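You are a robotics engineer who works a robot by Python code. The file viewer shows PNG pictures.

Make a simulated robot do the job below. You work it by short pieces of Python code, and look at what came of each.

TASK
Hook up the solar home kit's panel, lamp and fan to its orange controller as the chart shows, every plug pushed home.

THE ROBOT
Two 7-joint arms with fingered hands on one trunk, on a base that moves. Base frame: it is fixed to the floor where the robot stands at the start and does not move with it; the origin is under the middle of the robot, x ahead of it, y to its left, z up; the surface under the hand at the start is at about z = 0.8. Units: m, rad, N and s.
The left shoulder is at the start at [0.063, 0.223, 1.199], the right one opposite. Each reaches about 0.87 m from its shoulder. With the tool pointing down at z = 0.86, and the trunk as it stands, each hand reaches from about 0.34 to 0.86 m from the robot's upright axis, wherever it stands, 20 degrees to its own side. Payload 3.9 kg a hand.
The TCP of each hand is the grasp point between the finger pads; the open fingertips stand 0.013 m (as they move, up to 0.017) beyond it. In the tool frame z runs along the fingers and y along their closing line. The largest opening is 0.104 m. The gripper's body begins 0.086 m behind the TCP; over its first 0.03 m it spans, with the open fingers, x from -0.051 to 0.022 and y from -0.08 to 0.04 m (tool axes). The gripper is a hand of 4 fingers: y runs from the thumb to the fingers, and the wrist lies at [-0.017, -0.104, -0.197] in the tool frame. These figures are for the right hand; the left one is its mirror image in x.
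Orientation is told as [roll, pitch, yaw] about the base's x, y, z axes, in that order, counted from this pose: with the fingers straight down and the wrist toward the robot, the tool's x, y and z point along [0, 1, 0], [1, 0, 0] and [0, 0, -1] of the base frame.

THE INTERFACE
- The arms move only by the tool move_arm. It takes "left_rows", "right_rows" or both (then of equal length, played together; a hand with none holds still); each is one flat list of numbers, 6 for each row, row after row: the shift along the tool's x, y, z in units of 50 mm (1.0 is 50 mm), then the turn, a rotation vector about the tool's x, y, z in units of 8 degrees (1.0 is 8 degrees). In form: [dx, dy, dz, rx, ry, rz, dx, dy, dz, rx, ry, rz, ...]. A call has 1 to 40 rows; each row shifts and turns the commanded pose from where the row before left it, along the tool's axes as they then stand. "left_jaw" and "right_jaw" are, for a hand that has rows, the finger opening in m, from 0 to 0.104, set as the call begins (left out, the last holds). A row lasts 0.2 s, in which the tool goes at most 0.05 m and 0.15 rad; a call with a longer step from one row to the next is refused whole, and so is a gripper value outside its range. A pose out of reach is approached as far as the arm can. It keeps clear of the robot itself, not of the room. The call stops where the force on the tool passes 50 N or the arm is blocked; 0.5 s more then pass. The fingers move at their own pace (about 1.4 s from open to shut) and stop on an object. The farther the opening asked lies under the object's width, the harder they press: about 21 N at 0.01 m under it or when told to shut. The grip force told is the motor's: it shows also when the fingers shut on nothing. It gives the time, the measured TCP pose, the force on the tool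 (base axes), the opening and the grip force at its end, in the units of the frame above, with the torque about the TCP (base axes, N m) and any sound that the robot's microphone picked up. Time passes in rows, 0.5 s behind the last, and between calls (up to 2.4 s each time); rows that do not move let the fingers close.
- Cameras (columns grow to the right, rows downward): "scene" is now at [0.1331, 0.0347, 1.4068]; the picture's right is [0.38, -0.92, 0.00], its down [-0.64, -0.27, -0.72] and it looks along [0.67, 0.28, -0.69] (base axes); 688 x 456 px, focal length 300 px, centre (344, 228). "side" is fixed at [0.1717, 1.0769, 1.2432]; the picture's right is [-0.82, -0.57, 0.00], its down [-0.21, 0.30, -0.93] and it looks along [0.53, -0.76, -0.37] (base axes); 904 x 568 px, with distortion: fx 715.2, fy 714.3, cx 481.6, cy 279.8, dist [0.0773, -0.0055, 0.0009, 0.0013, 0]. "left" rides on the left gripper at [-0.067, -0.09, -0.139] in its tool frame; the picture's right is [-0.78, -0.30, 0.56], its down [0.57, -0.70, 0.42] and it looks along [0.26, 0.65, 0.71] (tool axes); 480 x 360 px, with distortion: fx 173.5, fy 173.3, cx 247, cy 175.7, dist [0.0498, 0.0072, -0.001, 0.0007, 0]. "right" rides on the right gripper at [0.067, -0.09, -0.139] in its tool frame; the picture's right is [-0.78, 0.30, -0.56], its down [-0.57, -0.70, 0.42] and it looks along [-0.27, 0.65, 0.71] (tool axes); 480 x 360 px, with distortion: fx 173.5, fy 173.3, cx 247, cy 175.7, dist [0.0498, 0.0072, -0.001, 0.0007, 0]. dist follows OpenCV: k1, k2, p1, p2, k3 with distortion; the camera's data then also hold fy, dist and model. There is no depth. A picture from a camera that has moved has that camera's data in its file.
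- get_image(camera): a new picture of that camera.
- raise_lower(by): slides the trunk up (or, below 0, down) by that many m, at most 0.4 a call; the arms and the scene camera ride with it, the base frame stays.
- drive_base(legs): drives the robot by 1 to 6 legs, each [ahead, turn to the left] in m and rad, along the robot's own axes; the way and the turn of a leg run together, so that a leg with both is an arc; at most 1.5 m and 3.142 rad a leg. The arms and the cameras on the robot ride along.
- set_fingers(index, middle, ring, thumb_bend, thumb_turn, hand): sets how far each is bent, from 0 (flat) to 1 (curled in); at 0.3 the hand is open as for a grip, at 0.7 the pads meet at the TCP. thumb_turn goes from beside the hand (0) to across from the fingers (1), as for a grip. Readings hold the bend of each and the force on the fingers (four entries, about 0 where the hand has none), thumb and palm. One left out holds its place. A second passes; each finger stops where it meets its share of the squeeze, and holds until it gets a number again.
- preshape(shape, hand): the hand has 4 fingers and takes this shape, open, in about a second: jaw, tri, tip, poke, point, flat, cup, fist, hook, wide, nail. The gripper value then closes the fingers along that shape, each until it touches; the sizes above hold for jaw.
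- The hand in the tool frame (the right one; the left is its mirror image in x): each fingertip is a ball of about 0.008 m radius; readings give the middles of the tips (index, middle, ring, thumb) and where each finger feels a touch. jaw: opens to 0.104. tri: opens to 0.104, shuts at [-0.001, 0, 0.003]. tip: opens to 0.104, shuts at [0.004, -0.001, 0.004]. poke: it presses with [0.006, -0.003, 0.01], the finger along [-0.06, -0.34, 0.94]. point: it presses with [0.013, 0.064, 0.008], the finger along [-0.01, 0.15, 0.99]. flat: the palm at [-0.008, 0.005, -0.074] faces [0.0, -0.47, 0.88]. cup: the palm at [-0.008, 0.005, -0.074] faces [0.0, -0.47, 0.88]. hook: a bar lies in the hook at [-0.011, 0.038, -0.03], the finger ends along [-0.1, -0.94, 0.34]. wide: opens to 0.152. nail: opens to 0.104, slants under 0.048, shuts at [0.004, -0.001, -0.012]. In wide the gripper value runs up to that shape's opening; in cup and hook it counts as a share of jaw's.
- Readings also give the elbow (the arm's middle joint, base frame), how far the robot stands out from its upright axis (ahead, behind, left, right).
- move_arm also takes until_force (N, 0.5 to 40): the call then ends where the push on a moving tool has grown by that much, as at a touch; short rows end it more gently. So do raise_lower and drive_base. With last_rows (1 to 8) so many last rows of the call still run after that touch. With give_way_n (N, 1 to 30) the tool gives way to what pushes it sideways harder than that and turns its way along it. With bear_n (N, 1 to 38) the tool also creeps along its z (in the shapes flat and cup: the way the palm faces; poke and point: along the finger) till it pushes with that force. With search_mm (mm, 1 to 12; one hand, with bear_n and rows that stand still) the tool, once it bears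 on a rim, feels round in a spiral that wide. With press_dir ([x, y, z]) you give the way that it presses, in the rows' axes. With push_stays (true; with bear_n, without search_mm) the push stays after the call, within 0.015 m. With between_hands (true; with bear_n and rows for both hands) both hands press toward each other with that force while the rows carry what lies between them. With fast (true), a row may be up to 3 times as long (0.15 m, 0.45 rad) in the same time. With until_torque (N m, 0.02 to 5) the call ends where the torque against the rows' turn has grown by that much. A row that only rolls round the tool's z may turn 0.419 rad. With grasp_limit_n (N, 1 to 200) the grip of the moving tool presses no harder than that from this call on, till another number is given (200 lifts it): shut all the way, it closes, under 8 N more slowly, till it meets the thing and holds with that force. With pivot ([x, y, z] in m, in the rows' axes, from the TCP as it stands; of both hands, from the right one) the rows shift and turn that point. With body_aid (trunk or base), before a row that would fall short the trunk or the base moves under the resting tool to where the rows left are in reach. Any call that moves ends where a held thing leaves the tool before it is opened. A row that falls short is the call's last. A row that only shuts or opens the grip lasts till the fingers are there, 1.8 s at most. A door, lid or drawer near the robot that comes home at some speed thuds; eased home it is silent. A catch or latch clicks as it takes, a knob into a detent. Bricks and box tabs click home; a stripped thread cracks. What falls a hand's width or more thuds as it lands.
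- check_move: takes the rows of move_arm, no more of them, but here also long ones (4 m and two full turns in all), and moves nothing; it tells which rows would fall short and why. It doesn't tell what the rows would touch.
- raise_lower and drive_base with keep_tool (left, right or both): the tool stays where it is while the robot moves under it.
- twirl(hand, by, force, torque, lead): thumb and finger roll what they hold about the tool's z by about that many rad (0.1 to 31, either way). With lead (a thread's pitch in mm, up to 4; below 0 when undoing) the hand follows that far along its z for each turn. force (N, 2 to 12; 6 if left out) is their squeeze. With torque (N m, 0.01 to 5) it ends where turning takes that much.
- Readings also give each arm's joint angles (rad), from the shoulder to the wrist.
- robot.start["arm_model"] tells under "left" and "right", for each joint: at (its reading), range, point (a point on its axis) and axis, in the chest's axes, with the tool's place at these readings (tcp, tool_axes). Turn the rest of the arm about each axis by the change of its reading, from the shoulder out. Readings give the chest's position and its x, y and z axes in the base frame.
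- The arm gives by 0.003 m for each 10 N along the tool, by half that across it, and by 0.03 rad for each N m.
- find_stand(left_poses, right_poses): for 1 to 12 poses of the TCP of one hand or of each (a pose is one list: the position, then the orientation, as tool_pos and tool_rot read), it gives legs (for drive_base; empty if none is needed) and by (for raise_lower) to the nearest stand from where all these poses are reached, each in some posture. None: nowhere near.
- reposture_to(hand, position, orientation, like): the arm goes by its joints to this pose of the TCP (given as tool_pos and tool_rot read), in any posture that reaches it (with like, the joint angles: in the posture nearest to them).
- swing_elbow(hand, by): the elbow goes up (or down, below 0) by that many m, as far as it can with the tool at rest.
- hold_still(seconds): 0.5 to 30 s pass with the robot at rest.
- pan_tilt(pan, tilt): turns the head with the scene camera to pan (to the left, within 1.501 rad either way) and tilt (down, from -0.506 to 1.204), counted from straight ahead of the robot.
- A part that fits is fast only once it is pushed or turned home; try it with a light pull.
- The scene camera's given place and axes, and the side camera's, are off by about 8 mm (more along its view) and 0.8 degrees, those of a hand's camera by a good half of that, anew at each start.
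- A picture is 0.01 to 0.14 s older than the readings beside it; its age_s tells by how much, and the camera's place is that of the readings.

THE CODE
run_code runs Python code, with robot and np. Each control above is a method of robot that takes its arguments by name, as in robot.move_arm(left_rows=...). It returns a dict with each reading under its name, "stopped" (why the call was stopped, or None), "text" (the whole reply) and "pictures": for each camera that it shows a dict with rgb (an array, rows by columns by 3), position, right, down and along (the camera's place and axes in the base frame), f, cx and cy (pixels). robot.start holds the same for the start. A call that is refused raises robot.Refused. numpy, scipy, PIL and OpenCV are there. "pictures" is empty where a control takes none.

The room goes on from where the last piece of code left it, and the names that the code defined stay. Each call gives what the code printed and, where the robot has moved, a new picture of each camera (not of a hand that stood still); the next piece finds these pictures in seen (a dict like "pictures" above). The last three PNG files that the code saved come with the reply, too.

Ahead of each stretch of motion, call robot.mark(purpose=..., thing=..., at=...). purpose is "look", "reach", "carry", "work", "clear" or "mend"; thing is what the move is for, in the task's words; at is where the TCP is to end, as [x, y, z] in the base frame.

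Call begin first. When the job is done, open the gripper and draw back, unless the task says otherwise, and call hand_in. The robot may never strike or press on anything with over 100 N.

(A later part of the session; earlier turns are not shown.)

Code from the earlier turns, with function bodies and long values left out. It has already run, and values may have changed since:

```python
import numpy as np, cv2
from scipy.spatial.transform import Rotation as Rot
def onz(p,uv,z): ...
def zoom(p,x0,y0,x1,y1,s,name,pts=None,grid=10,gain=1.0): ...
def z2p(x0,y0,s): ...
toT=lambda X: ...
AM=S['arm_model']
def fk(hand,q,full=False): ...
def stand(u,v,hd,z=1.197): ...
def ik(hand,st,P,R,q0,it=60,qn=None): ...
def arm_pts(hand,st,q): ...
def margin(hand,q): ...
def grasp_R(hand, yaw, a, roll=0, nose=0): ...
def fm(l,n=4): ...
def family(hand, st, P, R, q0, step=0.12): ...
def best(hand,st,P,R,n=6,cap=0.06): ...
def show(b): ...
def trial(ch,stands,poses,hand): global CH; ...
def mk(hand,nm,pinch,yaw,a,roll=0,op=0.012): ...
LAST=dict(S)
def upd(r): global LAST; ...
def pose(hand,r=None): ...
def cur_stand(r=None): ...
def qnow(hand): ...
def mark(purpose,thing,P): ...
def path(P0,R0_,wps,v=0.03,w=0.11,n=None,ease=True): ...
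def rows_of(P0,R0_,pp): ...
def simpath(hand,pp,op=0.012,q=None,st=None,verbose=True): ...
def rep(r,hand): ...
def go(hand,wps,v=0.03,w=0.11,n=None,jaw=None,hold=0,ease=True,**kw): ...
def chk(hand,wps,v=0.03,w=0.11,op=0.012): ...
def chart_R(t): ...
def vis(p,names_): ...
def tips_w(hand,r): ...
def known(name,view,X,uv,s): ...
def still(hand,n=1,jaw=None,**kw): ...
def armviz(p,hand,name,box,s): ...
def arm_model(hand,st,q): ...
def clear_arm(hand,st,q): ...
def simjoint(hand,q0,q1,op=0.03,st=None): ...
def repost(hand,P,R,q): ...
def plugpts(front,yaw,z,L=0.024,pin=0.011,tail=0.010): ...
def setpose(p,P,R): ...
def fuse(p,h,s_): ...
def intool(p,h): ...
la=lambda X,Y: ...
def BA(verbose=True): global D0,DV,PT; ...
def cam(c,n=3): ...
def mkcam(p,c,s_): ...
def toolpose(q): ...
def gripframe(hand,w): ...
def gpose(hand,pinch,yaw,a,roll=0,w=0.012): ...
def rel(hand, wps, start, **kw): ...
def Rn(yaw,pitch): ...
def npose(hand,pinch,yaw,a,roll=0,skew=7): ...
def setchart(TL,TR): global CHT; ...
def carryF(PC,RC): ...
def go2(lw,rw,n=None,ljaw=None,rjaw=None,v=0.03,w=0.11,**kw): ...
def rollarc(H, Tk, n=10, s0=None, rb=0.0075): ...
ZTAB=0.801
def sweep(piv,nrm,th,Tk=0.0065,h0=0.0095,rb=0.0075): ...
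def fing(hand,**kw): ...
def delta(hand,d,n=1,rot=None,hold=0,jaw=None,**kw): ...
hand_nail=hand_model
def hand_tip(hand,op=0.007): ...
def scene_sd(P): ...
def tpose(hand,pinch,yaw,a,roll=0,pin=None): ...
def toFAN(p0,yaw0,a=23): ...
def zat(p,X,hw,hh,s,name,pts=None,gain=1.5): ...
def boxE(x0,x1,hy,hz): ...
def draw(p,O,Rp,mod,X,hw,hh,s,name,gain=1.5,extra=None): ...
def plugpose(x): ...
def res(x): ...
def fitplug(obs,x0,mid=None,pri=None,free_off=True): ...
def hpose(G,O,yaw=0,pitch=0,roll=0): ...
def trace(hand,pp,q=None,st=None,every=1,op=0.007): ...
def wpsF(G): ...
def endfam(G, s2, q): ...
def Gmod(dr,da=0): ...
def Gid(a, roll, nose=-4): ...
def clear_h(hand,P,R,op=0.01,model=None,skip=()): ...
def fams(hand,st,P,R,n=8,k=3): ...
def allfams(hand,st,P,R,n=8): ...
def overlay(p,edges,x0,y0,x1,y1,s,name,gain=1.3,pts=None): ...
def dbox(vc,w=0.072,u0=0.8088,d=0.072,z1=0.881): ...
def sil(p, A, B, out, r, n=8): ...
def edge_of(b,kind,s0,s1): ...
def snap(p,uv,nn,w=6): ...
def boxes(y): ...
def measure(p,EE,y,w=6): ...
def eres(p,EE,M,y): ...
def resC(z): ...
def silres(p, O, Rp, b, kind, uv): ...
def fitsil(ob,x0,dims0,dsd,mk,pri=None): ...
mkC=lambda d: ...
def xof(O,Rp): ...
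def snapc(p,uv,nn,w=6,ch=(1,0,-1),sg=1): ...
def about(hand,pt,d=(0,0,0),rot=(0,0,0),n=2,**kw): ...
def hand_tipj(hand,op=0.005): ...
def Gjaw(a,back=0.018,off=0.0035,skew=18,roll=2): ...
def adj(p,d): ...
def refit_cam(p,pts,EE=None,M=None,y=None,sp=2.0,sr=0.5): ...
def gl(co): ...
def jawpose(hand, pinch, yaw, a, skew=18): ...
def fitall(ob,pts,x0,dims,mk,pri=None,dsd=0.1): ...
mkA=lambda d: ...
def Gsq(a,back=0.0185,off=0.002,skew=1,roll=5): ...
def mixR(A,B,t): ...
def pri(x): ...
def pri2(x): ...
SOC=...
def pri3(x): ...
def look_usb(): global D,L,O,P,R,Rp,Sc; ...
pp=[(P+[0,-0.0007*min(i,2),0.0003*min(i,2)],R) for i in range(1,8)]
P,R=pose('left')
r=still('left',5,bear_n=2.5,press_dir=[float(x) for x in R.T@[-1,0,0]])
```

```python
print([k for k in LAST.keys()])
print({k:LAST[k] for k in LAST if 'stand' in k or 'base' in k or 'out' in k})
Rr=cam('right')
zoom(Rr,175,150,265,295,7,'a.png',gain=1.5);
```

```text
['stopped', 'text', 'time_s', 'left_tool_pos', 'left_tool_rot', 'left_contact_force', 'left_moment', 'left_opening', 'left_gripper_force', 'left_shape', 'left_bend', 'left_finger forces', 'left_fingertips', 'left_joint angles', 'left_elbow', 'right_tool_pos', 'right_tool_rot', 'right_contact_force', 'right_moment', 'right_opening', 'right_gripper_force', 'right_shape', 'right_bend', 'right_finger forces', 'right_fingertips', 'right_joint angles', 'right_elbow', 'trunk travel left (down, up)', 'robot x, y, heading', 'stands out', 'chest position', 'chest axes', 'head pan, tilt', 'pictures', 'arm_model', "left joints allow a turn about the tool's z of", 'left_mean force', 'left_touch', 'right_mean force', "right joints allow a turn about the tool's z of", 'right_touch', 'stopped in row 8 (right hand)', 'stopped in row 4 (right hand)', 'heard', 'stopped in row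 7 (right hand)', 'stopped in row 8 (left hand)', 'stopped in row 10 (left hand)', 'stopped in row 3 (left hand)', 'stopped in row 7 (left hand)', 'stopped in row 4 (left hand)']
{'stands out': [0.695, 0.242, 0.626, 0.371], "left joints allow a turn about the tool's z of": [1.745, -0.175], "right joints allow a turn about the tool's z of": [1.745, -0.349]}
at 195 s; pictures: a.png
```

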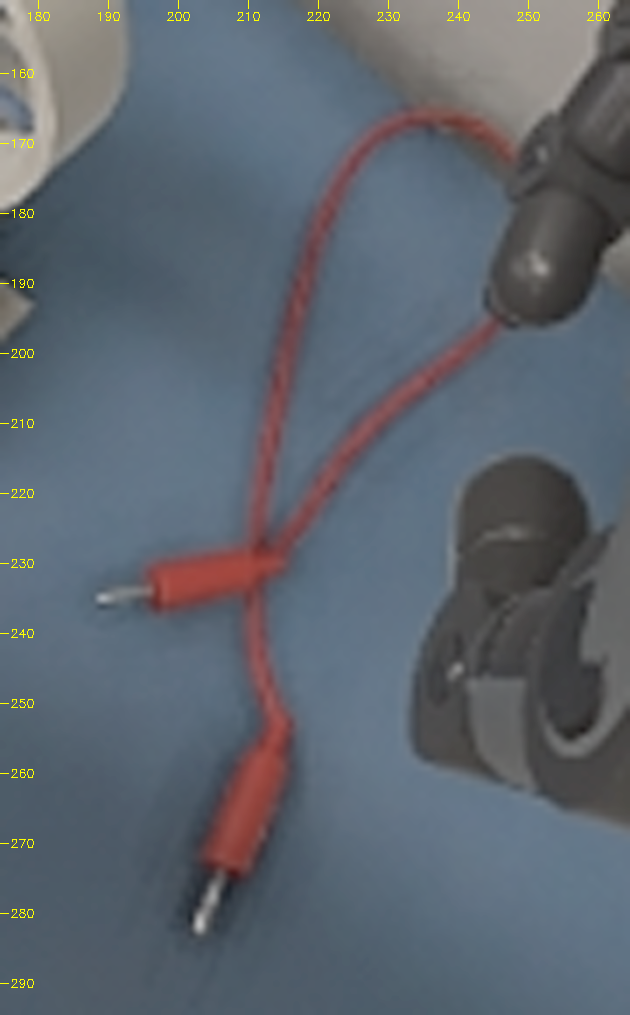

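```python
zr=z2p(175,150,7)
for nm,uv in dict(Ratip=(198,932),Rafront=(222,872),Raback=(266,770),Rarel=(280,725),Rbtip=(98,599),Rbfront=(152,591),Rbback=(240,574)).items(): print(nm,toT(onz(Rr,zr(*uv),ZTAB+0.0062)))
P,R=pose('left')
Rpark=grasp_R('left',-45,25,15); Ppark=np.array([0.56,0.36,1.03])
wl=[(P-0.035*R[:,2]+[0,0,0.003],R),(P-0.07*R[:,2]+[-0.03,0,0.06],mixR(R,Rpark,0.2)),(Ppark,Rpark)]
pp=path(P,R,wl,0.035,0.12); q=trace('left',pp,every=2,op=0.02)
print(LAST['trunk travel left (down, up)'],LAST['robot x, y, heading'],robot.start['stands out'])
```

```text
Ratip [ 0.788  -0.1184  0.8072]
Rafront [ 0.8005 -0.1166  0.8072]
Raback [ 0.8241 -0.1142  0.8072]
Rarel [ 0.8346 -0.1117  0.8072]
Rbtip [ 0.8331 -0.0536  0.8072]
Rbfront [ 0.8423 -0.0638  0.8072]
Rbback [ 0.8593 -0.0811  0.8072]
0 True [ 0.34  0.85 -0.16  0.92  1.84 -1.28  1.57] (0.1088, 'hous/table') index/table 8 curl/table 9 palm/table 15 [0.38 0.4  1.1 ]
2 True [ 0.22  0.97 -0.12  1.09  1.84 -1.29  1.55] (0.1467, 'hous/table') index/table 37 curl/table 39 palm/table 45 [0.34 0.43 1.11]
4 True [ 0.02  1.12 -0.05  1.38  1.82 -1.23  1.53] (0.2069, 'hous/table') index/table 81 curl/table 82 index/ctl 83 [0.29 0.46 1.14]
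6 True [-0.19  1.24  0.05  1.67  1.75 -1.12  1.53] (0.2518, 'hous/table') curl/table 110 index/table 110 index/ctl 116 [0.25 0.47 1.17]
8 True [-0.44  1.34  0.21  1.92  1.63 -1.01  1.54] (0.2845, 'hous/chart') curl/table 138 index/table 139 index/ctl 151 [0.22 0.48 1.21]
10 True [-0.7   1.35  0.42  2.14  1.44 -0.97  1.56] (0.2761, 'hous/chart') index/table 164 curl/table 167 thumb/table 184 [0.18 0.47 1.23]
12 True [-0.89  1.27  0.58  2.35  1.22 -0.99  1.55] (0.2795, 'hous/chart') index/table 190 curl/table 198 thumb/chart 203 [0.14 0.46 1.24]
14 False [-1.12  1.29  0.73  2.48  1.07 -0.91  1.54] (0.2902, 'hous/chart') thumb/chart 200 index/table 211 index/chart 215 [0.12 0.46 1.27]
15 False [-1.12  1.28  0.75  2.48  1.07 -0.91  1.5 ] (0.2915, 'hous/chart') thumb/chart 200 index/chart 213 index/table 216 [0.12 0.46 1.27]
[-0.719, 0.221] [0.1857, 0.0294, 0.29] [0.574, 0.235, 0.56, 0.322]
at 195 s; pictures: none, as the robot has not moved
```

```python
import time
hand_model=hand_nail
Rapin=np.array([0.8195,-0.1146,0.8072])
def sockpose(hand,name,a,roll,back=0.019,off=0): return npose(hand,SOC[name]-[back+off,0,0],0,a,roll)
for nm in('L2','LAMP','OUT','SUN'):
    for a,roll in((10,0),(20,0),(20,25),(10,25),(20,45)):
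        print(nm,a,roll,fm(clear_h('right',*sockpose('right',nm,a,roll),0.010,hand_nail),3))
t0=time.time()
for hd,z in((40,1.36),(60,1.34),(80,1.32)):
    st=stand(0.187,-0.027,hd,z); print('== heading',hd,z)
    for lab,PR_ in(('pick a10',npose('right',Rapin,186,10)),('pick a20',npose('right',Rapin,186,20)),('L2',sockpose('right','L2',15,10)),('LAMP',sockpose('right','LAMP',15,10)),('OUT',sockpose('right','OUT',15,30)),('SUN',sockpose('right','SUN',15,0))):
        fs=allfams('right',st,*PR_,6); print(lab,[(round(s,3),np.round(q,2).tolist()) for s,q in fs[:3]])
print(time.time()-t0)
```

```text
L2 10 0 index/ctl 8 thumb/ctl 9 index/lamp 24
L2 20 0 index/ctl 9 thumb/ctl 11 index/lamp 27
L2 20 25 index/ctl 9 thumb/ctl 11 index/lamp 22
L2 10 25 index/ctl 8 thumb/ctl 9 index/lamp 17
L2 20 45 index/ctl 9 thumb/ctl 11 index/table 21
LAMP 10 0 index/lamp 8 thumb/lamp 9 curl/lamp 28
LAMP 20 0 index/lamp 9 thumb/lamp 12 curl/lamp 33
LAMP 20 25 index/lamp 9 cam/lamp 9 thumb/lamp 12
LAMP 10 25 cam/lamp -10 index/lamp 8 thumb/lamp 9
LAMP 20 45 wrist/chart 7 index/lamp 9 thumb/lamp 12
OUT 10 0 index/panel 7 thumb/panel 8 curl/panel 27
OUT 20 0 index/panel 8 thumb/panel 10 curl/panel 31
OUT 20 25 index/panel 8 thumb/panel 10 index/table 31
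OUT 10 25 index/panel 7 thumb/panel 8 palm/panel 24
OUT 20 45 index/panel 8 thumb/panel 10 index/table 21
SUN 10 0 index/ctl 7 thumb/ctl 9 curl/ctl 27
SUN 20 0 index/ctl 9 thumb/ctl 11 curl/ctl 32
SUN 20 25 index/ctl 9 thumb/ctl 11 index/table 31
SUN 10 25 index/ctl 7 thumb/ctl 9 palm/ctl 25
SUN 20 45 index/ctl 9 thumb/ctl 11 index/table 21
== heading 40 1.36
pick a10 [(0.085, [0.44, 1.12, -1.02, 0.94, 2.4, -0.89, -1.54]), (0.074, [0.96, 0.96, -2.29, 0.66, -2.67, -0.97, -2.0])]
pick a20 [(0.048, [0.68, 0.77, -1.16, 0.2, 2.48, -1.3, -1.65]), (0.022, [0.78, 0.54, 2.51, 0.54, 2.01, 1.47, 1.0])]
L2 []
LAMP [(0.07, [1.28, -0.3, 2.45, 0.57, -2.56, -1.09, 2.79]), (0.012, [0.66, -0.11, 0.39, 0.85, 2.43, 1.61, -0.67])]
OUT []
SUN []
== heading 60 1.34
pick a10 [(0.079, [0.46, 1.45, -2.09, 1.14, 0.81, 0.93, 0.61])]
pick a20 [(0.073, [0.25, 1.32, -1.8, 0.8, 0.48, 1.12, 0.97]), (0.068, [-0.17, 1.16, -0.32, 0.85, 2.31, -1.17, -1.51]), (0.063, [0.57, 1.18, -2.23, 0.52, -2.47, -1.27, -1.96])]
L2 [(0.085, [1.2, 0.58, -2.16, 0.53, -1.12, 1.26, -0.14]), (0.078, [1.01, -0.13, 1.48, 0.51, -1.55, -1.38, 2.74]), (0.072, [1.15, 0.67, -1.84, 0.98, 1.62, -1.31, -2.85])]
LAMP [(0.077, [1.08, 1.01, -1.82, 1.1, -1.59, 1.23, 0.08]), (0.072, [0.54, -0.25, 0.81, 1.13, -0.97, -1.56, 2.46]), (0.054, [1.38, 0.91, -2.29, 1.5, 1.71, -0.99, -2.67])]
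OUT []
SUN []
== heading 80 1.32
pick a10 [(0.08, [-0.06, 1.46, -2.01, 1.11, 1.2, 1.22, 0.45]), (0.076, [-0.28, 1.43, -1.39, 0.75, -2.44, -1.17, -2.24]), (0.062, [-0.89, 1.09, 0.13, 0.99, 2.59, -1.02, -1.77])]
pick a20 [(0.063, [-0.44, 1.29, -1.32, 0.72, 0.64, 1.27, 0.88]), (0.06, [-0.66, 1.06, 0.1, 0.71, 2.44, -1.28, -1.66]), (0.052, [-0.16, 1.25, -1.54, 0.4, -2.5, -1.4, -1.99])]
L2 [(0.085, [0.89, 1.26, -1.64, 1.06, -1.5, 1.26, 0.05]), (0.084, [1.22, -0.02, 2.13, 1.46, 1.44, 1.1, -1.12]), (0.084, [1.14, -0.02, 2.07, 1.06, -1.79, -1.18, 2.41])]
LAMP [(0.082, [1.16, -0.06, 2.2, 1.4, -1.68, -1.02, 2.11]), (0.077, [0.92, 1.52, -1.87, 1.4, -1.5, 1.05, 0.13]), (0.058, [1.06, 1.53, -2.05, 1.79, 1.46, -1.01, -2.59])]
OUT []
SUN []
9.838427543640137
at 195 s; pictures: none, as the robot has not moved
```

```python
hand_model=hand_tip
P,R=pose('left')
Rpark=grasp_R('left',-50,10,15); Ppark=np.array([0.62,0.40,0.97])
wl=[(P-0.035*R[:,2]+[0,0,0.003],R),(P-0.06*R[:,2]+[-0.03,0,0.05],mixR(R,Rpark,0.2)),(Ppark,Rpark)]
pp=path(P,R,wl,0.035,0.12); q=trace('left',pp,every=3,op=0.02)
hand_model=hand_nail
def simbase(hand,q,P,R,s0,s1,n=12,verbose=True):
    wa=(9,)
    for t in np.linspace(0,1,n+1)[1:]:
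        st=stand(*(np.array(s0)*(1-t)+np.array(s1)*t)); q,ok=ik(hand,st,P,R,q); wa=min(wa,clear_arm(hand,st,q))
        if not ok: print('  fail at',t)
    if verbose: print('base->',s1,np.round(q,2),wa,np.round(arm_pts(hand,st,q)[3],2))
    return q,st
PR,RR=pose('right')
for hd,z in((60,1.34),(70,1.34),(70,1.38)):
    print('=====',hd,z)
    q,st=simbase('right',qnow('right'),PR,RR,(0.187,-0.027,0,1.266),(0.187,-0.027,0,z),4)
    q,st=simbase('right',q,PR,RR,(0.187,-0.027,0,z),(0.187,-0.027,hd,z))
    Pk,Rk=npose('right',Rapin,186,12)
    q=simpath('right',path(PR,RR,[(Pk+[0,0,0.13],mixR(RR,Rk,0.6)),(Pk+[0,0,0.05],Rk),(Pk,Rk)]),0.02,q,st)
    Rm=grasp_R('right',90,12,20)
    q=simpath('right',path(Pk,Rk,[(Pk+[0,0,0.1],Rk),([0.80,-0.10,1.2],mixR(Rk,Rm,0.6)),([0.77,-0.08,1.42],Rm)]),0.01,q,st)
    P2,R2=sockpose('right','L2',12,10,off=0.025)
    q=simpath('right',path(np.array([0.77,-0.08,1.42]),Rm,[([0.74,0.28,1.42],mixR(Rm,R2,0.4)),([0.70,0.30,1.1],mixR(Rm,R2,0.8)),(P2,R2),(P2+[0.03,0,0],R2)]),0.01,q,st)
```

```text
0 True [ 0.34  0.85 -0.16  0.92  1.84 -1.28  1.57] (0.1085, 'hous/table') index/table 8 curl/table 8 palm/table 15 [0.38 0.4  1.1 ]
3 True [ 0.2   1.01 -0.13  1.15  1.81 -1.31  1.52] (0.1667, 'hous/table') index/table 49 curl/table 52 index/ctl 58 [0.34 0.43 1.12]
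6 True [ 0.06  1.16 -0.11  1.44  1.72 -1.25  1.46] (0.2206, 'hous/panel') index/table 82 curl/table 86 index/ctl 86 [0.3  0.46 1.15]
9 True [-0.08  1.3  -0.08  1.7   1.57 -1.17  1.42] (0.2628, 'hous/panel') index/table 106 index/ctl 110 curl/table 112 [0.27 0.47 1.18]
12 True [-0.27  1.44  0.    1.94  1.39 -1.08  1.41] (0.242, 'hous/chart') index/table 127 index/ctl 138 curl/table 141 [0.25 0.48 1.23]
15 True [-0.53  1.52  0.17  2.16  1.12 -1.03  1.41] (0.229, 'hous/chart') index/table 146 thumb/table 158 index/ctl 167 [0.23 0.48 1.26]
17 True [-0.63  1.5   0.24  2.23  1.   -1.04  1.4 ] (0.2288, 'hous/chart') index/table 154 thumb/table 163 index/ctl 179 [0.21 0.48 1.26]
===== 60 1.34
base-> (0.187, -0.027, 0, 1.34) [ 1.69  0.62 -2.    1.33 -1.91  0.61 -1.86] (0.06, 'hous/chart') [ 0.56 -0.3   1.4 ]
base-> (0.187, -0.027, 60, 1.34) [ 1.69  2.48 -2.36  2.05 -2.38  0.67 -1.88] (0.0596, 'hous/chart') [ 0.56 -0.31  1.4 ]
right rows 17 fail 0 arm (0.0498, 'elbow/chart', 16) hand (0.003228064966374629, 'index', 'table', 16) margin 0.03 q [ 0.44  1.4  -1.74  0.85 -2.8  -0.99 -2.05] elbow [ 0.689 -0.155  1.276]
right rows 23 fail 15 arm (0.0525, 'hous/wall', 6) hand (0.016500116293281193, 'thumb', 'table', 0) margin 0.03 q [-0.26  2.54 -0.68  0.59 -2.83 -1.98  0.05] elbow [ 0.604 -0.118  1.557]
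right rows 35 fail 35 arm (0.02, 'hous/wall', 34) hand (0.003224965064428195, 'index', 'ctl', 34) margin 0.03 q [-1.12  2.54  0.74  0.06 -2.83 -1.98  1.63] elbow [ 0.657 -0.026  1.476]
===== 70 1.34
base-> (0.187, -0.027, 0, 1.34) [ 1.69  0.62 -2.    1.33 -1.91  0.61 -1.86] (0.06, 'hous/chart') [ 0.56 -0.3   1.4 ]
base-> (0.187, -0.027, 70, 1.34) [ 1.24  2.54 -2.18  2.06 -2.42  0.46 -1.63] (0.0596, 'hous/chart') [ 0.58 -0.24  1.46]
right rows 17 fail 0 arm (0.0425, 'elbow/chart', 16) hand (0.003228064966374629, 'index', 'table', 16) margin 0.03 q [ 0.42  1.28 -2.39  0.66 -2.05 -1.25 -2.25] elbow [ 0.694 -0.073  1.245]
right rows 23 fail 12 arm (0.0533, 'elbow/chart', 0) hand (0.016500116293281193, 'thumb', 'table', 0) margin 0.03 q [-1.12  2.54 -1.93  1.01 -1.58 -1.98 -0.56] elbow [0.656 0.002 1.498]
right rows 35 fail 35 arm (0.0327, 'hous/wall', 13) hand (0.003224965064428195, 'index', 'ctl', 34) margin 0.03 q [-1.12  2.54  0.6   0.06 -2.83 -1.98  1.89] elbow [0.652 0.054 1.474]
===== 70 1.38
base-> (0.187, -0.027, 0, 1.38) [ 1.62  0.55 -2.02  1.25 -1.98  0.58 -1.81] (0.0599, 'hous/chart') [ 0.56 -0.29  1.42]
base-> (0.187, -0.027, 70, 1.38) [ 1.48  2.51 -2.41  1.99 -2.57  0.5  -1.57] (0.0596, 'hous/chart') [ 0.59 -0.25  1.46]
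right rows 17 fail 1 arm (0.0309, 'elbow/chart', 16) hand (0.003228064966374629, 'index', 'table', 16) margin 0.03 q [ 0.24  1.08 -2.36  0.34 -1.95 -1.29 -2.14] elbow [ 0.664 -0.087  1.228]
right rows 23 fail 11 arm (0.0359, 'elbow/chart', 0) hand (0.016500116293281193, 'thumb', 'table', 0) margin 0.03 q [-1.12  2.54 -1.98  1.09 -1.55 -1.98 -0.63] elbow [0.655 0.002 1.539]
right rows 35 fail 35 arm (0.0327, 'hous/wall', 34) hand (0.003224965064428195, 'index', 'ctl', 34) margin 0.03 q [-1.12  2.54  0.55  0.06 -2.83 -1.98  1.88] elbow [0.653 0.053 1.513]
at 195 s; pictures: none, as the robot has not moved
```

```python
print(robot.start['right_joint angles'],AM['right']['range'])
def runpath(hand,q,st,P,R,wps,v=0.05,w=0.2,op=0.01,hand_too=False,skip_hand=0):
    pp=path(P,R,wps,v,w,ease=False); wm=9; wa=(9,''); dq=0; qs=[]
    for i,(P,R) in enumerate(pp):
        q2,ok=ik(hand,st,P,R,q,12)
        if not ok: return None,-1+i/len(pp)*0.5,wa,dq,qs
        dq=max(dq,np.abs(q2-q).max()); q=q2; qs.append(q); wm=min(wm,margin(hand,q))
        if i%2==0 or i==len(pp)-1: wa=min(wa,clear_arm(hand,st,q))
    return q,wm,wa,dq,qs
def arc(u,v,hd,s,t):
    h=np.radians(hd); 
    if abs(t)<1e-6: return u+s*np.cos(h),v+s*np.sin(h),hd
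    return u+s/t*(np.sin(h+t)-np.sin(h)),v-s/t*(np.cos(h+t)-np.cos(h)),hd+np.degrees(t)
Pk,Rk=npose('right',Rapin,186,12)
for s,hd,z in((0,40,1.34),(0,50,1.34),(0.06,30,1.36),(0.06,40,1.36),(0.06,50,1.36),(0.09,20,1.38),(0.09,40,1.38),(0.09,55,1.38)):
    u_,v_,_=arc(0.187,-0.027,0,s,np.radians(hd))
    q,st=simbase('right',qnow('right'),PR,RR,(0.187,-0.027,0,1.266),(0.187,-0.027,0,z),3,False)
    q,st=simbase('right',q,PR,RR,(0.187,-0.027,0,z),(u_,v_,hd,z),10,False)
    o=runpath('right',q,st,PR,RR,[(Pk+[0,0,0.13],mixR(RR,Rk,0.6)),(Pk+[0,0,0.05],Rk),(Pk,Rk)],0.03,0.1)
    print(s,hd,z,np.round([u_,v_],3),np.round(q,2),'->',None if o[0] is None else np.round(o[0],2),round(o[1],2),o[2],round(o[3],2))
    print('    L2',[(round(s,3),np.round(q,2).tolist()) for s,q in allfams('right',st,*sockpose('right','L2',12,10,off=-0.01),6)[:2]])
```

```text
[1.798, 0.637, -1.119, 1.618, -1.887, 1.646, -1.815] [[-1.15192, 2.96706], [-0.40143, 2.56563], [-2.56563, 2.56563], [0.03491, 2.51327], [-2.86234, 2.86234], [-2.00713, 2.00713], [-3.00197, 3.00197]]
0 40 1.34 [ 0.187 -0.027] [ 1.8   1.7  -2.39  1.95 -2.35  0.68 -1.5 ] -> None -0.88 (0.0621, 'hous/chart') 0.3
    L2 []
0 50 1.34 [ 0.187 -0.027] [ 1.83  2.12 -2.45  2.02 -2.4   0.71 -1.69] -> None -0.88 (0.0621, 'hous/chart') 0.33
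    L2 []
0.06 30 1.36 [ 0.244 -0.012] [ 1.72  1.44 -2.29  2.04 -2.48  0.77 -1.27] -> [ 1.1   0.92 -2.28  0.91 -2.83 -0.82 -1.96] 0.03 (0.0613, 'elbow/chart') 0.13
    L2 []
0.06 40 1.36 [ 0.242 -0.007] [ 1.76  1.79 -2.42  2.13 -2.57  0.76 -1.33] -> None -0.85 (0.0619, 'hous/chart') 0.2
    L2 []
0.06 50 1.36 [ 0.24  -0.002] [ 1.74  2.23 -2.45  2.18 -2.59  0.73 -1.57] -> None -0.74 (0.0621, 'hous/chart') 0.38
    L2 [(0.076, [1.0, 0.35, -1.21, 0.42, -2.08, 1.48, -0.18]), (0.074, [0.86, -0.21, 0.68, 0.43, -0.9, -1.51, 2.83])]
0.09 20 1.38 [ 0.275 -0.011] [ 1.66  1.15 -2.18  1.98 -2.49  0.82 -1.19] -> [ 1.15  0.68 -2.33  0.82 -2.83 -0.8  -1.93] 0.03 (0.0627, 'hous/chart') 0.15
    L2 []
0.09 40 1.38 [0.27  0.003] [ 1.67  1.77 -2.41  2.2  -2.71  0.8  -1.19] -> [ 0.88  1.16 -2.13  1.03 -2.8  -0.77 -2.11] 0.03 (0.0625, 'hous/chart') 0.13
    L2 []
0.09 55 1.38 [0.264 0.013] [ 1.57  2.38 -2.44  2.24 -2.76  0.68 -1.46] -> None -0.82 (0.0621, 'hous/chart') 0.12
    L2 [(0.085, [1.16, 0.54, -2.02, 0.72, -1.31, 1.22, 0.01]), (0.075, [0.59, -0.21, 0.42, 0.77, -0.7, -1.61, 2.79])]
at 195 s; pictures: none, as the robot has not moved
```

```python
Rbf=np.array([0.8423,-0.0638,0.8072]); db=np.array([-0.0262,0.0275,0]); db/=np.linalg.norm(db); Rbpin=Rbf-0.018*db; ybk=np.degrees(np.arctan2(db[1],db[0])); print(Rbpin,ybk)
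for a in(10,15,20,25):
    Pk,Rk=npose('right',Rbpin,ybk,a); print('a',a,fm(clear_h('right',Pk,Rk,0.022,hand_nail),6))
    for s,hd,z in((0,0,1.34),(0,20,1.36),(0,35,1.38),(0.06,0,1.38),(0.06,20,1.40),(0.06,40,1.40),(0.09,10,1.43),(0.09,30,1.43)):
        u_,v_,_=arc(0.187,-0.027,0,s,np.radians(hd))
        q,st=simbase('right',qnow('right'),PR,RR,(0.187,-0.027,0,1.266),(0.187,-0.027,0,z),3,False)
        q,st=simbase('right',q,PR,RR,(0.187,-0.027,0,z),(u_,v_,hd,z),10,False)
        o=runpath('right',q,st,PR,RR,[(Pk+[0,0,0.13],mixR(RR,Rk,0.8)),(Pk+[0,0,0.05],Rk),(Pk,Rk)],0.03,0.1)
        print('  ',s,hd,z,np.round(q,2),'->',None if o[0] is None else np.round(o[0],2),round(o[1],2),o[2],round(o[3],2))
```

```text
[ 0.8547 -0.0768  0.8072] 133.61322220082593
a 10 index/table 3 thumb/table 3 curl/table 19 palm/table 60 cam/chart 62 index/fan 62
   0 0 1.34 [ 1.69  0.62 -2.    1.33 -1.91  0.61 -1.86] -> None -0.83 (0.061, 'elbow/wall') 0.4
   0 20 1.36 [ 1.69  1.08 -2.17  1.66 -2.2   0.63 -1.5 ] -> [ 1.23  0.59 -2.42  0.73 -2.38 -0.34 -1.44] 0.03 (0.0394, 'elbow/chart') 0.44
   0 35 1.38 [ 1.65  1.43 -2.29  1.84 -2.43  0.65 -1.32] -> [ 0.91  1.04 -1.9   0.95 -2.71 -0.22 -1.5 ] 0.15 (0.0557, 'elbow/chart') 0.15
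   0.06 0 1.38 [ 1.67  0.62 -2.03  1.53 -2.19  0.68 -1.52] -> None -0.78 (0.0603, 'hous/chart') 0.78
   0.06 20 1.4 [ 1.61  1.08 -2.16  1.84 -2.47  0.75 -1.23] -> [ 1.02  0.77 -1.97  0.96 -2.83 -0.12 -1.44] 0.03 (0.0598, 'hous/chart') 0.15
   0.06 40 1.4 [ 1.58  1.63 -2.35  2.07 -2.69  0.75 -1.12] -> [ 0.49  1.24 -1.41  1.19 -2.83 -0.1  -1.65] 0.03 (0.0593, 'hous/chart') 0.25
   0.09 10 1.43 [ 1.55  0.8  -2.09  1.73 -2.49  0.78 -1.21] -> [ 1.04  0.45 -2.07  0.73 -2.83 -0.17 -1.4 ] 0.03 (0.0588, 'elbow/chart') 0.19
   0.09 30 1.43 [ 1.49  1.3  -2.23  2.01 -2.72  0.83 -1.01] -> [ 0.66  1.01 -1.58  1.08 -2.83 -0.08 -1.68] 0.03 (0.0591, 'hous/chart') 0.19
a 15 thumb/table 3 index/table 3 curl/table 15 palm/table 56 index/fan 64 cam/chart 72
   0 0 1.34 [ 1.69  0.62 -2.    1.33 -1.91  0.61 -1.86] -> None -0.83 (0.0565, 'elbow/wall') 0.42
   0 20 1.36 [ 1.69  1.08 -2.17  1.66 -2.2   0.63 -1.5 ] -> None -0.89 (0.0691, 'hous/chart') 0.19
   0 35 1.38 [ 1.65  1.43 -2.29  1.84 -2.43  0.65 -1.32] -> [ 0.93  0.98 -2.02  0.84 -2.59 -0.38 -1.48] 0.22 (0.0545, 'elbow/chart') 0.17
   0.06 0 1.38 [ 1.67  0.62 -2.03  1.53 -2.19  0.68 -1.52] -> None -0.78 (0.0642, 'hous/chart') 0.69
   0.06 20 1.4 [ 1.61  1.08 -2.16  1.84 -2.47  0.75 -1.23] -> [ 1.02  0.74 -1.99  0.87 -2.81 -0.25 -1.39] 0.06 (0.0629, 'hous/chart') 0.16
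   0.06 40 1.4 [ 1.58  1.63 -2.35  2.07 -2.69  0.75 -1.12] -> [ 0.52  1.22 -1.48  1.12 -2.83 -0.23 -1.57] 0.03 (0.0634, 'hous/chart') 0.24
   0.09 10 1.43 [ 1.55  0.8  -2.09  1.73 -2.49  0.78 -1.21] -> [ 1.02  0.41 -2.09  0.62 -2.83 -0.31 -1.33] 0.03 (0.053, 'elbow/chart') 0.22
   0.09 30 1.43 [ 1.49  1.3  -2.23  2.01 -2.72  0.83 -1.01] -> [ 0.69  0.99 -1.65  1.   -2.83 -0.21 -1.59] 0.03 (0.0632, 'hous/chart') 0.19
a 20 thumb/table 3 index/table 3 curl/table 11 palm/table 50 index/fan 66 cam/chart 81
   0 0 1.34 [ 1.69  0.62 -2.    1.33 -1.91  0.61 -1.86] -> None -0.85 (0.0549, 'elbow/wall') 0.39
   0 20 1.36 [ 1.69  1.08 -2.17  1.66 -2.2   0.63 -1.5 ] -> None -0.9 (0.0689, 'hous/chart') 0.18
   0 35 1.38 [ 1.65  1.43 -2.29  1.84 -2.43  0.65 -1.32] -> [ 0.93  0.92 -2.11  0.71 -2.51 -0.53 -1.42] 0.18 (0.0499, 'elbow/chart') 0.17
   0.06 0 1.38 [ 1.67  0.62 -2.03  1.53 -2.19  0.68 -1.52] -> None -0.8 (0.066, 'hous/chart') 0.69
   0.06 20 1.4 [ 1.61  1.08 -2.16  1.84 -2.47  0.75 -1.23] -> [ 1.    0.69 -2.04  0.75 -2.75 -0.4  -1.35] 0.11 (0.0609, 'elbow/chart') 0.17
   0.06 40 1.4 [ 1.58  1.63 -2.35  2.07 -2.69  0.75 -1.12] -> [ 0.54  1.18 -1.52  1.03 -2.83 -0.36 -1.49] 0.03 (0.0655, 'hous/chart') 0.23
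   0.09 10 1.43 [ 1.55  0.8  -2.09  1.73 -2.49  0.78 -1.21] -> [ 0.98  0.35 -2.11  0.45 -2.82 -0.47 -1.26] 0.04 (0.0464, 'elbow/chart') 0.26
   0.09 30 1.43 [ 1.49  1.3  -2.23  2.01 -2.72  0.83 -1.01] -> [ 0.7   0.95 -1.69  0.91 -2.83 -0.34 -1.51] 0.03 (0.0653, 'hous/chart') 0.16
a 25 thumb/table 3 index/table 4 curl/table 6 palm/table 44 index/fan 68 thumb/foot 88
   0 0 1.34 [ 1.69  0.62 -2.    1.33 -1.91  0.61 -1.86] -> None -0.85 (0.0518, 'elbow/wall') 0.4
   0 20 1.36 [ 1.69  1.08 -2.17  1.66 -2.2   0.63 -1.5 ] -> None -0.9 (0.0696, 'hous/chart') 0.19
   0 35 1.38 [ 1.65  1.43 -2.29  1.84 -2.43  0.65 -1.32] -> [ 0.89  0.84 -2.16  0.54 -2.47 -0.68 -1.33] 0.15 (0.0401, 'elbow/chart') 0.21
   0.06 0 1.38 [ 1.67  0.62 -2.03  1.53 -2.19  0.68 -1.52] -> None -0.8 (0.0649, 'elbow/wall') 0.63
   0.06 20 1.4 [ 1.61  1.08 -2.16  1.84 -2.47  0.75 -1.23] -> [ 0.97  0.63 -2.07  0.6  -2.72 -0.56 -1.29] 0.14 (0.0539, 'elbow/chart') 0.21
   0.06 40 1.4 [ 1.58  1.63 -2.35  2.07 -2.69  0.75 -1.12] -> [ 0.55  1.14 -1.55  0.92 -2.83 -0.49 -1.43] 0.03 (0.0634, 'elbow/chart') 0.23
   0.09 10 1.43 [ 1.55  0.8  -2.09  1.73 -2.49  0.78 -1.21] -> None -0.55 (0.0656, 'elbow/chart') 0.24
   0.09 30 1.43 [ 1.49  1.3  -2.23  2.01 -2.72  0.83 -1.01] -> [ 0.7   0.9  -1.71  0.79 -2.83 -0.48 -1.44] 0.03 (0.0669, 'hous/chart') 0.19
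at 195 s; pictures: none, as the robot has not moved
```

```python
Pk,Rk=npose('right',Rbpin,ybk,14)
QK={}
for hd in(35,45,55,65):
  for z in(1.34,1.38,1.41):
    q,st=simbase('right',qnow('right'),PR,RR,(0.187,-0.027,0,1.266),(0.187,-0.027,0,z),3,False)
    q,st=simbase('right',q,PR,RR,(0.187,-0.027,0,z),(0.187,-0.027,hd,z),10,False)
    o=runpath('right',q,st,PR,RR,[(Pk+[0,0,0.13],mixR(RR,Rk,0.8)),(Pk+[0,0,0.05],Rk),(Pk,Rk)],0.02,0.06)
    print(hd,z,np.round(q,2),'->',None if o[0] is None else np.round(o[0],2),round(o[1],2),o[2],round(o[3],2))
    if o[0] is not None: QK[hd,z]=(o[0],st)
```

```text
35 1.34 [ 1.77  1.54 -2.33  1.9  -2.31  0.67 -1.47] -> None -0.83 (0.0618, 'hous/chart') 0.12
35 1.38 [ 1.65  1.43 -2.29  1.84 -2.43  0.65 -1.32] -> [ 0.93  0.99 -2.    0.86 -2.59 -0.35 -1.5 ] 0.22 (0.0551, 'elbow/chart') 0.1
35 1.41 [ 1.55  1.36 -2.26  1.79 -2.5   0.64 -1.22] -> [ 0.8   0.9  -1.81  0.71 -2.83 -0.36 -1.38] 0.03 (0.0496, 'elbow/chart') 0.13
45 1.34 [ 1.83  1.9  -2.44  1.99 -2.38  0.69 -1.57] -> None -0.83 (0.0621, 'hous/chart') 0.14
45 1.38 [ 1.66  1.73 -2.39  1.93 -2.52  0.64 -1.31] -> [ 0.6   1.24 -1.58  1.   -2.81 -0.29 -1.46] 0.03 (0.0627, 'elbow/chart') 0.15
45 1.41 [ 1.54  1.63 -2.34  1.89 -2.62  0.63 -1.16] -> [ 0.55  1.12 -1.54  0.83 -2.83 -0.35 -1.47] 0.03 (0.0529, 'elbow/chart') 0.14
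55 1.34 [ 1.78  2.32 -2.41  2.04 -2.39  0.71 -1.81] -> None -0.83 (0.0641, 'hous/chart') 0.27
55 1.38 [ 1.67  2.09 -2.46  1.99 -2.56  0.62 -1.44] -> None -0.87 (0.0651, 'hous/chart') 0.11
55 1.41 [ 1.52  1.9  -2.42  1.95 -2.71  0.6  -1.14] -> None -0.97 (0.0666, 'hous/chart') 0.08
65 1.34 [ 1.49  2.54 -2.27  2.05 -2.37  0.58 -1.82] -> [ 0.59  1.47 -2.24  1.07 -1.75 -0.72 -1.97] 0.06 (0.0608, 'elbow/chart') 0.18
65 1.38 [ 1.56  2.41 -2.43  2.   -2.56  0.55 -1.57] -> None -0.87 (0.0648, 'hous/chart') 0.17
65 1.41 [ 1.47  2.18 -2.47  1.97 -2.78  0.54 -1.17] -> None -0.97 (0.0664, 'hous/chart') 0.08
at 195 s; pictures: none, as the robot has not moved
```

```python
qk,stk=QK[35,1.38]
def Rz(d): return Rot.from_euler('z',np.radians(d)).as_matrix()
def ride(P,R,s0,s1):
    a=stand(*s0);b=stand(*s1); M=b[1]@a[1].T; return b[0]+M@(P-a[0]),M@R
out=[]
for y1 in(134,115):
 for r1 in(0,-15):
  for y2,r2 in((90,-20),(90,-40),(70,-30),(70,-50),(110,-40)):
    W=[(Pk+[0,0,0.06],Rk),(np.array([0.84,-0.08,1.10]),grasp_R('right',y1,10,r1)),(np.array([0.785,-0.08,1.40]),grasp_R('right',y2,0,r2))]
    o=runpath('right',qk,stk,Pk,Rk,W,0.03,0.1)
    print(y1,r1,y2,r2,None if o[0] is None else np.round(o[0],2),round(o[1],2),o[2],round(o[3],2))
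```

```text
134 0 90 -20 None -0.86 (0.0695, 'hous/chart') 0.16
134 0 90 -40 None -0.86 (0.0695, 'hous/chart') 0.16
134 0 70 -30 None -0.87 (0.0695, 'hous/chart') 0.16
134 0 70 -50 None -0.88 (0.0695, 'hous/chart') 0.16
134 0 110 -40 None -0.86 (0.0695, 'hous/chart') 0.16
134 -15 90 -20 None -0.81 (0.0647, 'hous/chart') 0.16
134 -15 90 -40 None -0.81 (0.0647, 'hous/chart') 0.16
134 -15 70 -30 None -0.83 (0.0646, 'hous/chart') 0.17
134 -15 70 -50 None -0.83 (0.0643, 'hous/chart') 0.18
134 -15 110 -40 None -0.81 (0.0647, 'hous/chart') 0.16
115 0 90 -20 None -0.86 (0.0656, 'hous/chart') 0.17
115 0 90 -40 None -0.86 (0.0656, 'hous/chart') 0.17
115 0 70 -30 None -0.86 (0.0656, 'hous/chart') 0.17
115 0 70 -50 None -0.87 (0.0655, 'hous/chart') 0.17
115 0 110 -40 None -0.86 (0.0656, 'hous/chart') 0.17
115 -15 90 -20 [ 1.81  2.16 -1.3   2.25 -1.9   1.4  -2.05] 0.21 (-0.0123, 'elbow/wall') 0.15
115 -15 90 -40 None -0.6 (-0.0188, 'elbow/wall') 0.15
115 -15 70 -30 [ 1.91  1.92 -1.4   2.31 -2.2   1.83 -1.65] 0.12 (-0.0068, 'elbow/wall') 0.16
115 -15 70 -50 None -0.64 (-0.0079, 'elbow/wall') 0.16
115 -15 110 -40 None -0.55 (-0.0274, 'elbow/wall') 0.15
at 195 s; pictures: none, as the robot has not moved
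```

```python
def emu(hand,seq,verbose=True):
    # seq: list of (stand tuple,P,R) ; expressed for the present stand
    c=cur_stand(); P0,R0=pose(hand); pp=[]
    for s,P,R in seq:
        a=stand(*s); M=c[1]@a[1].T; pp.append((c[0]+M@(np.array(P)-a[0]),M@R))
    t=robot.check_move(**{hand+'_rows':rows_of(P0,R0,pp)})['text'].split('\n')[0]
    if verbose: print(len(pp),t[:330])
    return t
def turnseq(P,R,s0,s1,n=4): return [(tuple(np.array(s0)*(1-t)+np.array(s1)*t),P,R) for t in np.linspace(0,1,n+1)[1:]]
s_now=(0.187,-0.027,0,1.266)
for hd,z in((35,1.38),(50,1.38),(65,1.36),(75,1.34)):
    s1=(0.187,-0.027,0,z); s2=(0.187,-0.027,hd,z)
    seq=turnseq(PR,RR,s_now,s1,1)+turnseq(PR,RR,s1,s2,4)+[(s2,Pk+[0,0,0.13],mixR(RR,Rk,0.8)),(s2,Pk+[0,0,0.05],Rk),(s2,Pk,Rk)]
    seq+=[(s2,Pk+[0,0,0.06],Rk),(s2,[0.84,-0.08,1.10],grasp_R('right',110,10,-15)),(s2,[0.785,-0.08,1.40],grasp_R('right',80,0,-30))]
    print(hd,z,end=' '); emu('right',seq)
```

```text
35 1.38 11 every row is in reach
50 1.38 11 right hand would fall short: row 11 (row 11: joint 2, 7 at its end (1 is at the shoulder); short by 0.238 m and 0.524 rad; another posture of the arm reaches the last pose; with body_aid the robot looks for a place from which the rows are in reach)
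65 1.36 11 right hand would fall short: row 11 (row 11: joint 2 at its end (1 is at the shoulder); short by 0.291 m and 0.646 rad; another posture of the arm reaches the last pose; with body_aid the robot looks for a place from which the rows are in reach)
75 1.34 11 right hand would fall short: row 6, 7, 8, 9, 10, 11 (row 6: joint 3, 5 at its end (1 is at the shoulder); short by 0.008 m and 0.052 rad; another posture of the arm reaches the last pose; with body_aid the robot looks for a place from which the rows are in reach)
at 195 s; pictures: scene, side
```

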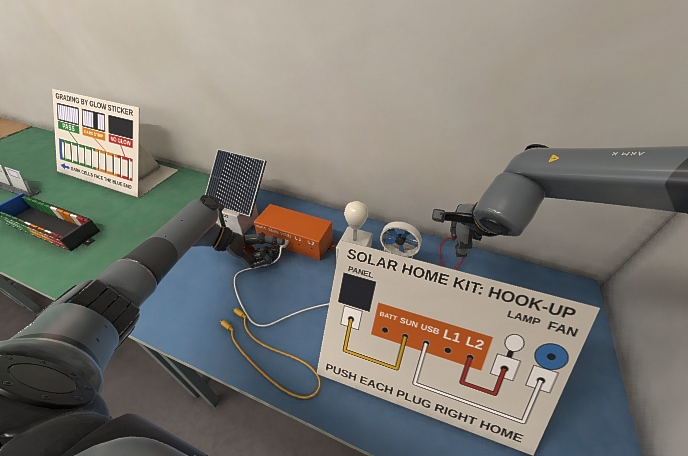

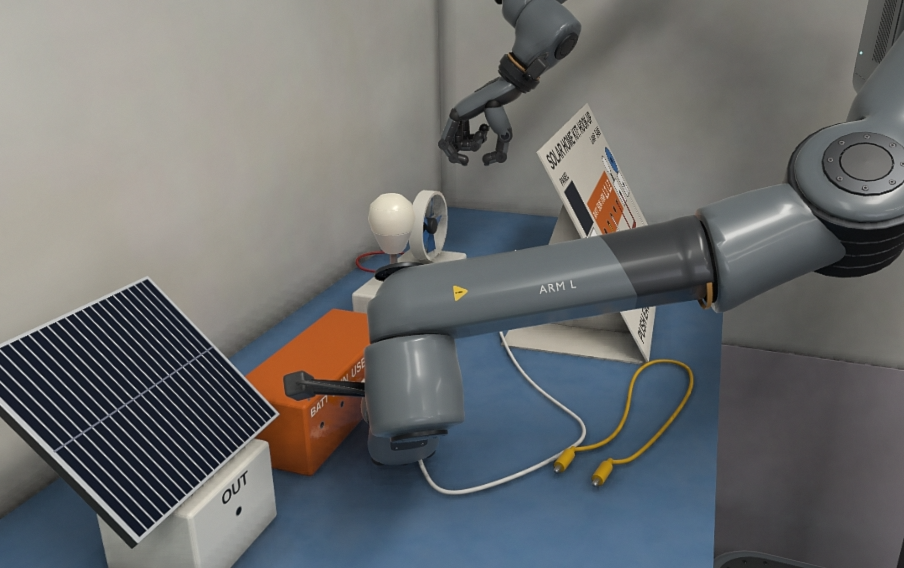

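```python
lp=[(280,725),(256,660),(258,560),(272,430),(300,300),(330,200),(380,135),(430,115),(490,135),(530,185),(540,260),(500,322),(420,385),(350,450),(285,555)]
X=np.array([toT(onz(Rr,zr(*u),ZTAB+0.002)) for u in lp]); print(np.round(X[:,:2],3).tolist()); print('len',np.linalg.norm(np.diff(X,axis=0),axis=1).sum())
def ik2(hand,st,P,R,q0,it=40,k=0.02):
    c,Rb=st; Pc=Rb.T@(P-c); Rt=Rb.T@R; q=np.array(q0,float); rg=np.array(AM[hand]['range'])
    for i in range(it):
        p,r,pts,axs=fk(hand,q,True); e=np.r_[Pc-p,0.3*Rot.from_matrix(Rt@r.T).as_rotvec()]
        if np.linalg.norm(e)<3e-4 and i>1: return q,True
        J=np.r_[np.cross(axs,p-pts).T,0.3*axs.T]; Jp=J.T@np.linalg.inv(J@J.T+1e-4*np.eye(6))
        g=np.clip(rg[:,0]+0.3-q,0,None)-np.clip(q-rg[:,1]+0.3,0,None)
        dq=Jp@e+((np.eye(7)-Jp@J)@g*0.5 if i<3 else 0); dq*=min(1,0.3/max(1e-9,np.abs(dq).max())); q=np.clip(q+dq,rg[:,0]+0.01,rg[:,1]-0.01)
    return q,False
def run2(hand,q,seq,s0,P,R,v=0.025,w=0.08,pr=0):
    wm=9;wa=(9,'');dq=0
    for j,(s1,P1,R1) in enumerate(seq):
        P1=np.array(P1,float); n=int(np.ceil(max(np.linalg.norm(P1-P)/v,Rot.from_matrix(R1@R.T).magnitude()/w,abs(s1[2]-s0[2])/4,np.linalg.norm((np.array(s1)-s0)[[0,1,3]])/v,1)))
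        for t in np.linspace(0,1,n+1)[1:]:
            st=stand(*(np.array(s0)*(1-t)+np.array(s1)*t)); q2,ok=ik2(hand,st,P*(1-t)+P1*t,mixR(R,R1,t),q)
            if not ok: 
                if pr: print('FAIL seg',j,round(t,2),np.round(q2,2))
                return None,-1,wa,dq
            dq=max(dq,np.abs(q2-q).max()); q=q2; wm=min(wm,margin(hand,q)); wa=min(wa,clear_arm(hand,st,q)+(j,))
        if pr: print(j,np.round(q,2),clear_arm(hand,st,q),np.round(arm_pts(hand,st,q)[3],2),'min so far',wa,round(wm,2),round(dq,2))
        s0,P,R=s1,P1,R1
    return q,wm,wa,dq
for hd,z in((35,1.38),(45,1.38)):
    s1=(0.187,-0.027,0,z); s2=(0.187,-0.027,hd,z); s3=(0.187,-0.027,hd,1.485)
    seq=[(s1,PR,RR),(s2,PR,RR),(s2,Pk+[0,0,0.13],mixR(RR,Rk,0.8)),(s2,Pk+[0,0,0.05],Rk),(s2,Pk,Rk),(s2,Pk+[0,0,0.06],Rk),(s2,[0.87,-0.06,1.08],grasp_R('right',110,10,-10)),(s2,[0.85,-0.03,1.27],grasp_R('right',90,0,-20))]
    print(hd,z); run2('right',qnow('right'),seq,s_now,PR,RR,pr=1)
```

```text
[[0.836, -0.113], [0.845, -0.098], [0.867, -0.084], [0.9, -0.067], [0.941, -0.051], [0.979, -0.04], [1.015, -0.04], [1.039, -0.05], [1.052, -0.073], [1.046, -0.097], [1.02, -0.115], [0.986, -0.113], [0.945, -0.099], [0.911, -0.091], [0.873, -0.09]]
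len 0.45852398887675727
35 1.38
0 [ 1.62  0.55 -2.02  1.25 -1.98  0.58 -1.81] (0.0599, 'hous/chart') [ 0.56 -0.29  1.41] min so far (0.0599, 'hous/chart', 0) 0.54 0.04
1 [ 1.64  1.44 -2.29  1.84 -2.43  0.65 -1.32] (0.0602, 'hous/chart') [ 0.64 -0.27  1.47] min so far (0.0597, 'hous/chart', 1) 0.28 0.11
2 [ 1.44  1.31 -2.35  1.42 -2.49 -0.1  -1.47] (0.0697, 'hous/chart') [ 0.66 -0.25  1.43] min so far (0.0597, 'hous/chart', 1) 0.21 0.13
3 [ 1.1   1.13 -2.13  1.08 -2.53 -0.3  -1.53] (0.0752, 'hous/chart') [ 0.66 -0.23  1.34] min so far (0.0597, 'hous/chart', 1) 0.21 0.13
4 [ 0.95  0.98 -2.05  0.84 -2.53 -0.36 -1.53] (0.0556, 'elbow/chart') [ 0.65 -0.21  1.29] min so far (0.0556, 'elbow/chart', 4) 0.21 0.13
5 [ 1.13  1.16 -2.15  1.12 -2.53 -0.29 -1.52] (0.0729, 'hous/chart') [ 0.66 -0.24  1.35] min so far (0.0556, 'elbow/chart', 4) 0.21 0.13
6 [ 1.79  1.75 -2.32  1.82 -2.31  0.25 -1.77] (0.0501, 'elbow/wall') [ 0.59 -0.34  1.48] min so far (0.0501, 'elbow/wall', 6) 0.21 0.13
7 [ 2.11  1.86 -2.04  2.15 -2.27  1.19 -1.69] (0.0489, 'elbow/wall') [ 0.57 -0.36  1.5 ] min so far (0.0317, 'elbow/wall', 7) 0.21 0.13
45 1.38
0 [ 1.62  0.55 -2.02  1.25 -1.98  0.58 -1.81] (0.0599, 'hous/chart') [ 0.56 -0.29  1.41] min so far (0.0599, 'hous/chart', 0) 0.54 0.04
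1 [ 1.6   1.75 -2.32  1.94 -2.51  0.65 -1.34] (0.0602, 'hous/chart') [ 0.64 -0.27  1.47] min so far (0.0597, 'hous/chart', 1) 0.25 0.12
2 [ 1.23  1.61 -2.16  1.52 -2.63 -0.09 -1.44] (0.0699, 'hous/chart') [ 0.66 -0.25  1.43] min so far (0.0597, 'hous/chart', 1) 0.23 0.13
3 [ 0.83  1.38 -1.87  1.18 -2.55 -0.3  -1.6 ] (0.0747, 'hous/chart') [ 0.67 -0.23  1.35] min so far (0.0597, 'hous/chart', 1) 0.23 0.15
4 [ 0.7   1.21 -1.8   0.95 -2.53 -0.36 -1.62] (0.0558, 'elbow/chart') [ 0.67 -0.21  1.3 ] min so far (0.0558, 'elbow/chart', 4) 0.23 0.15
5 [ 0.86  1.41 -1.89  1.22 -2.56 -0.29 -1.59] (0.0724, 'hous/chart') [ 0.67 -0.23  1.36] min so far (0.0558, 'elbow/chart', 4) 0.23 0.15
6 [ 1.26  2.07 -1.87  1.9  -2.23  0.2  -1.91] (0.0596, 'elbow/wall') [ 0.58 -0.33  1.48] min so far (0.0558, 'elbow/chart', 4) 0.23 0.15
7 [ 1.55  2.21 -1.51  2.26 -2.23  1.16 -1.75] (0.0537, 'elbow/wall') [ 0.55 -0.35  1.49] min so far (0.0438, 'elbow/wall', 7) 0.23 0.15
at 195 s; pictures: none, as the robot has not moved
```

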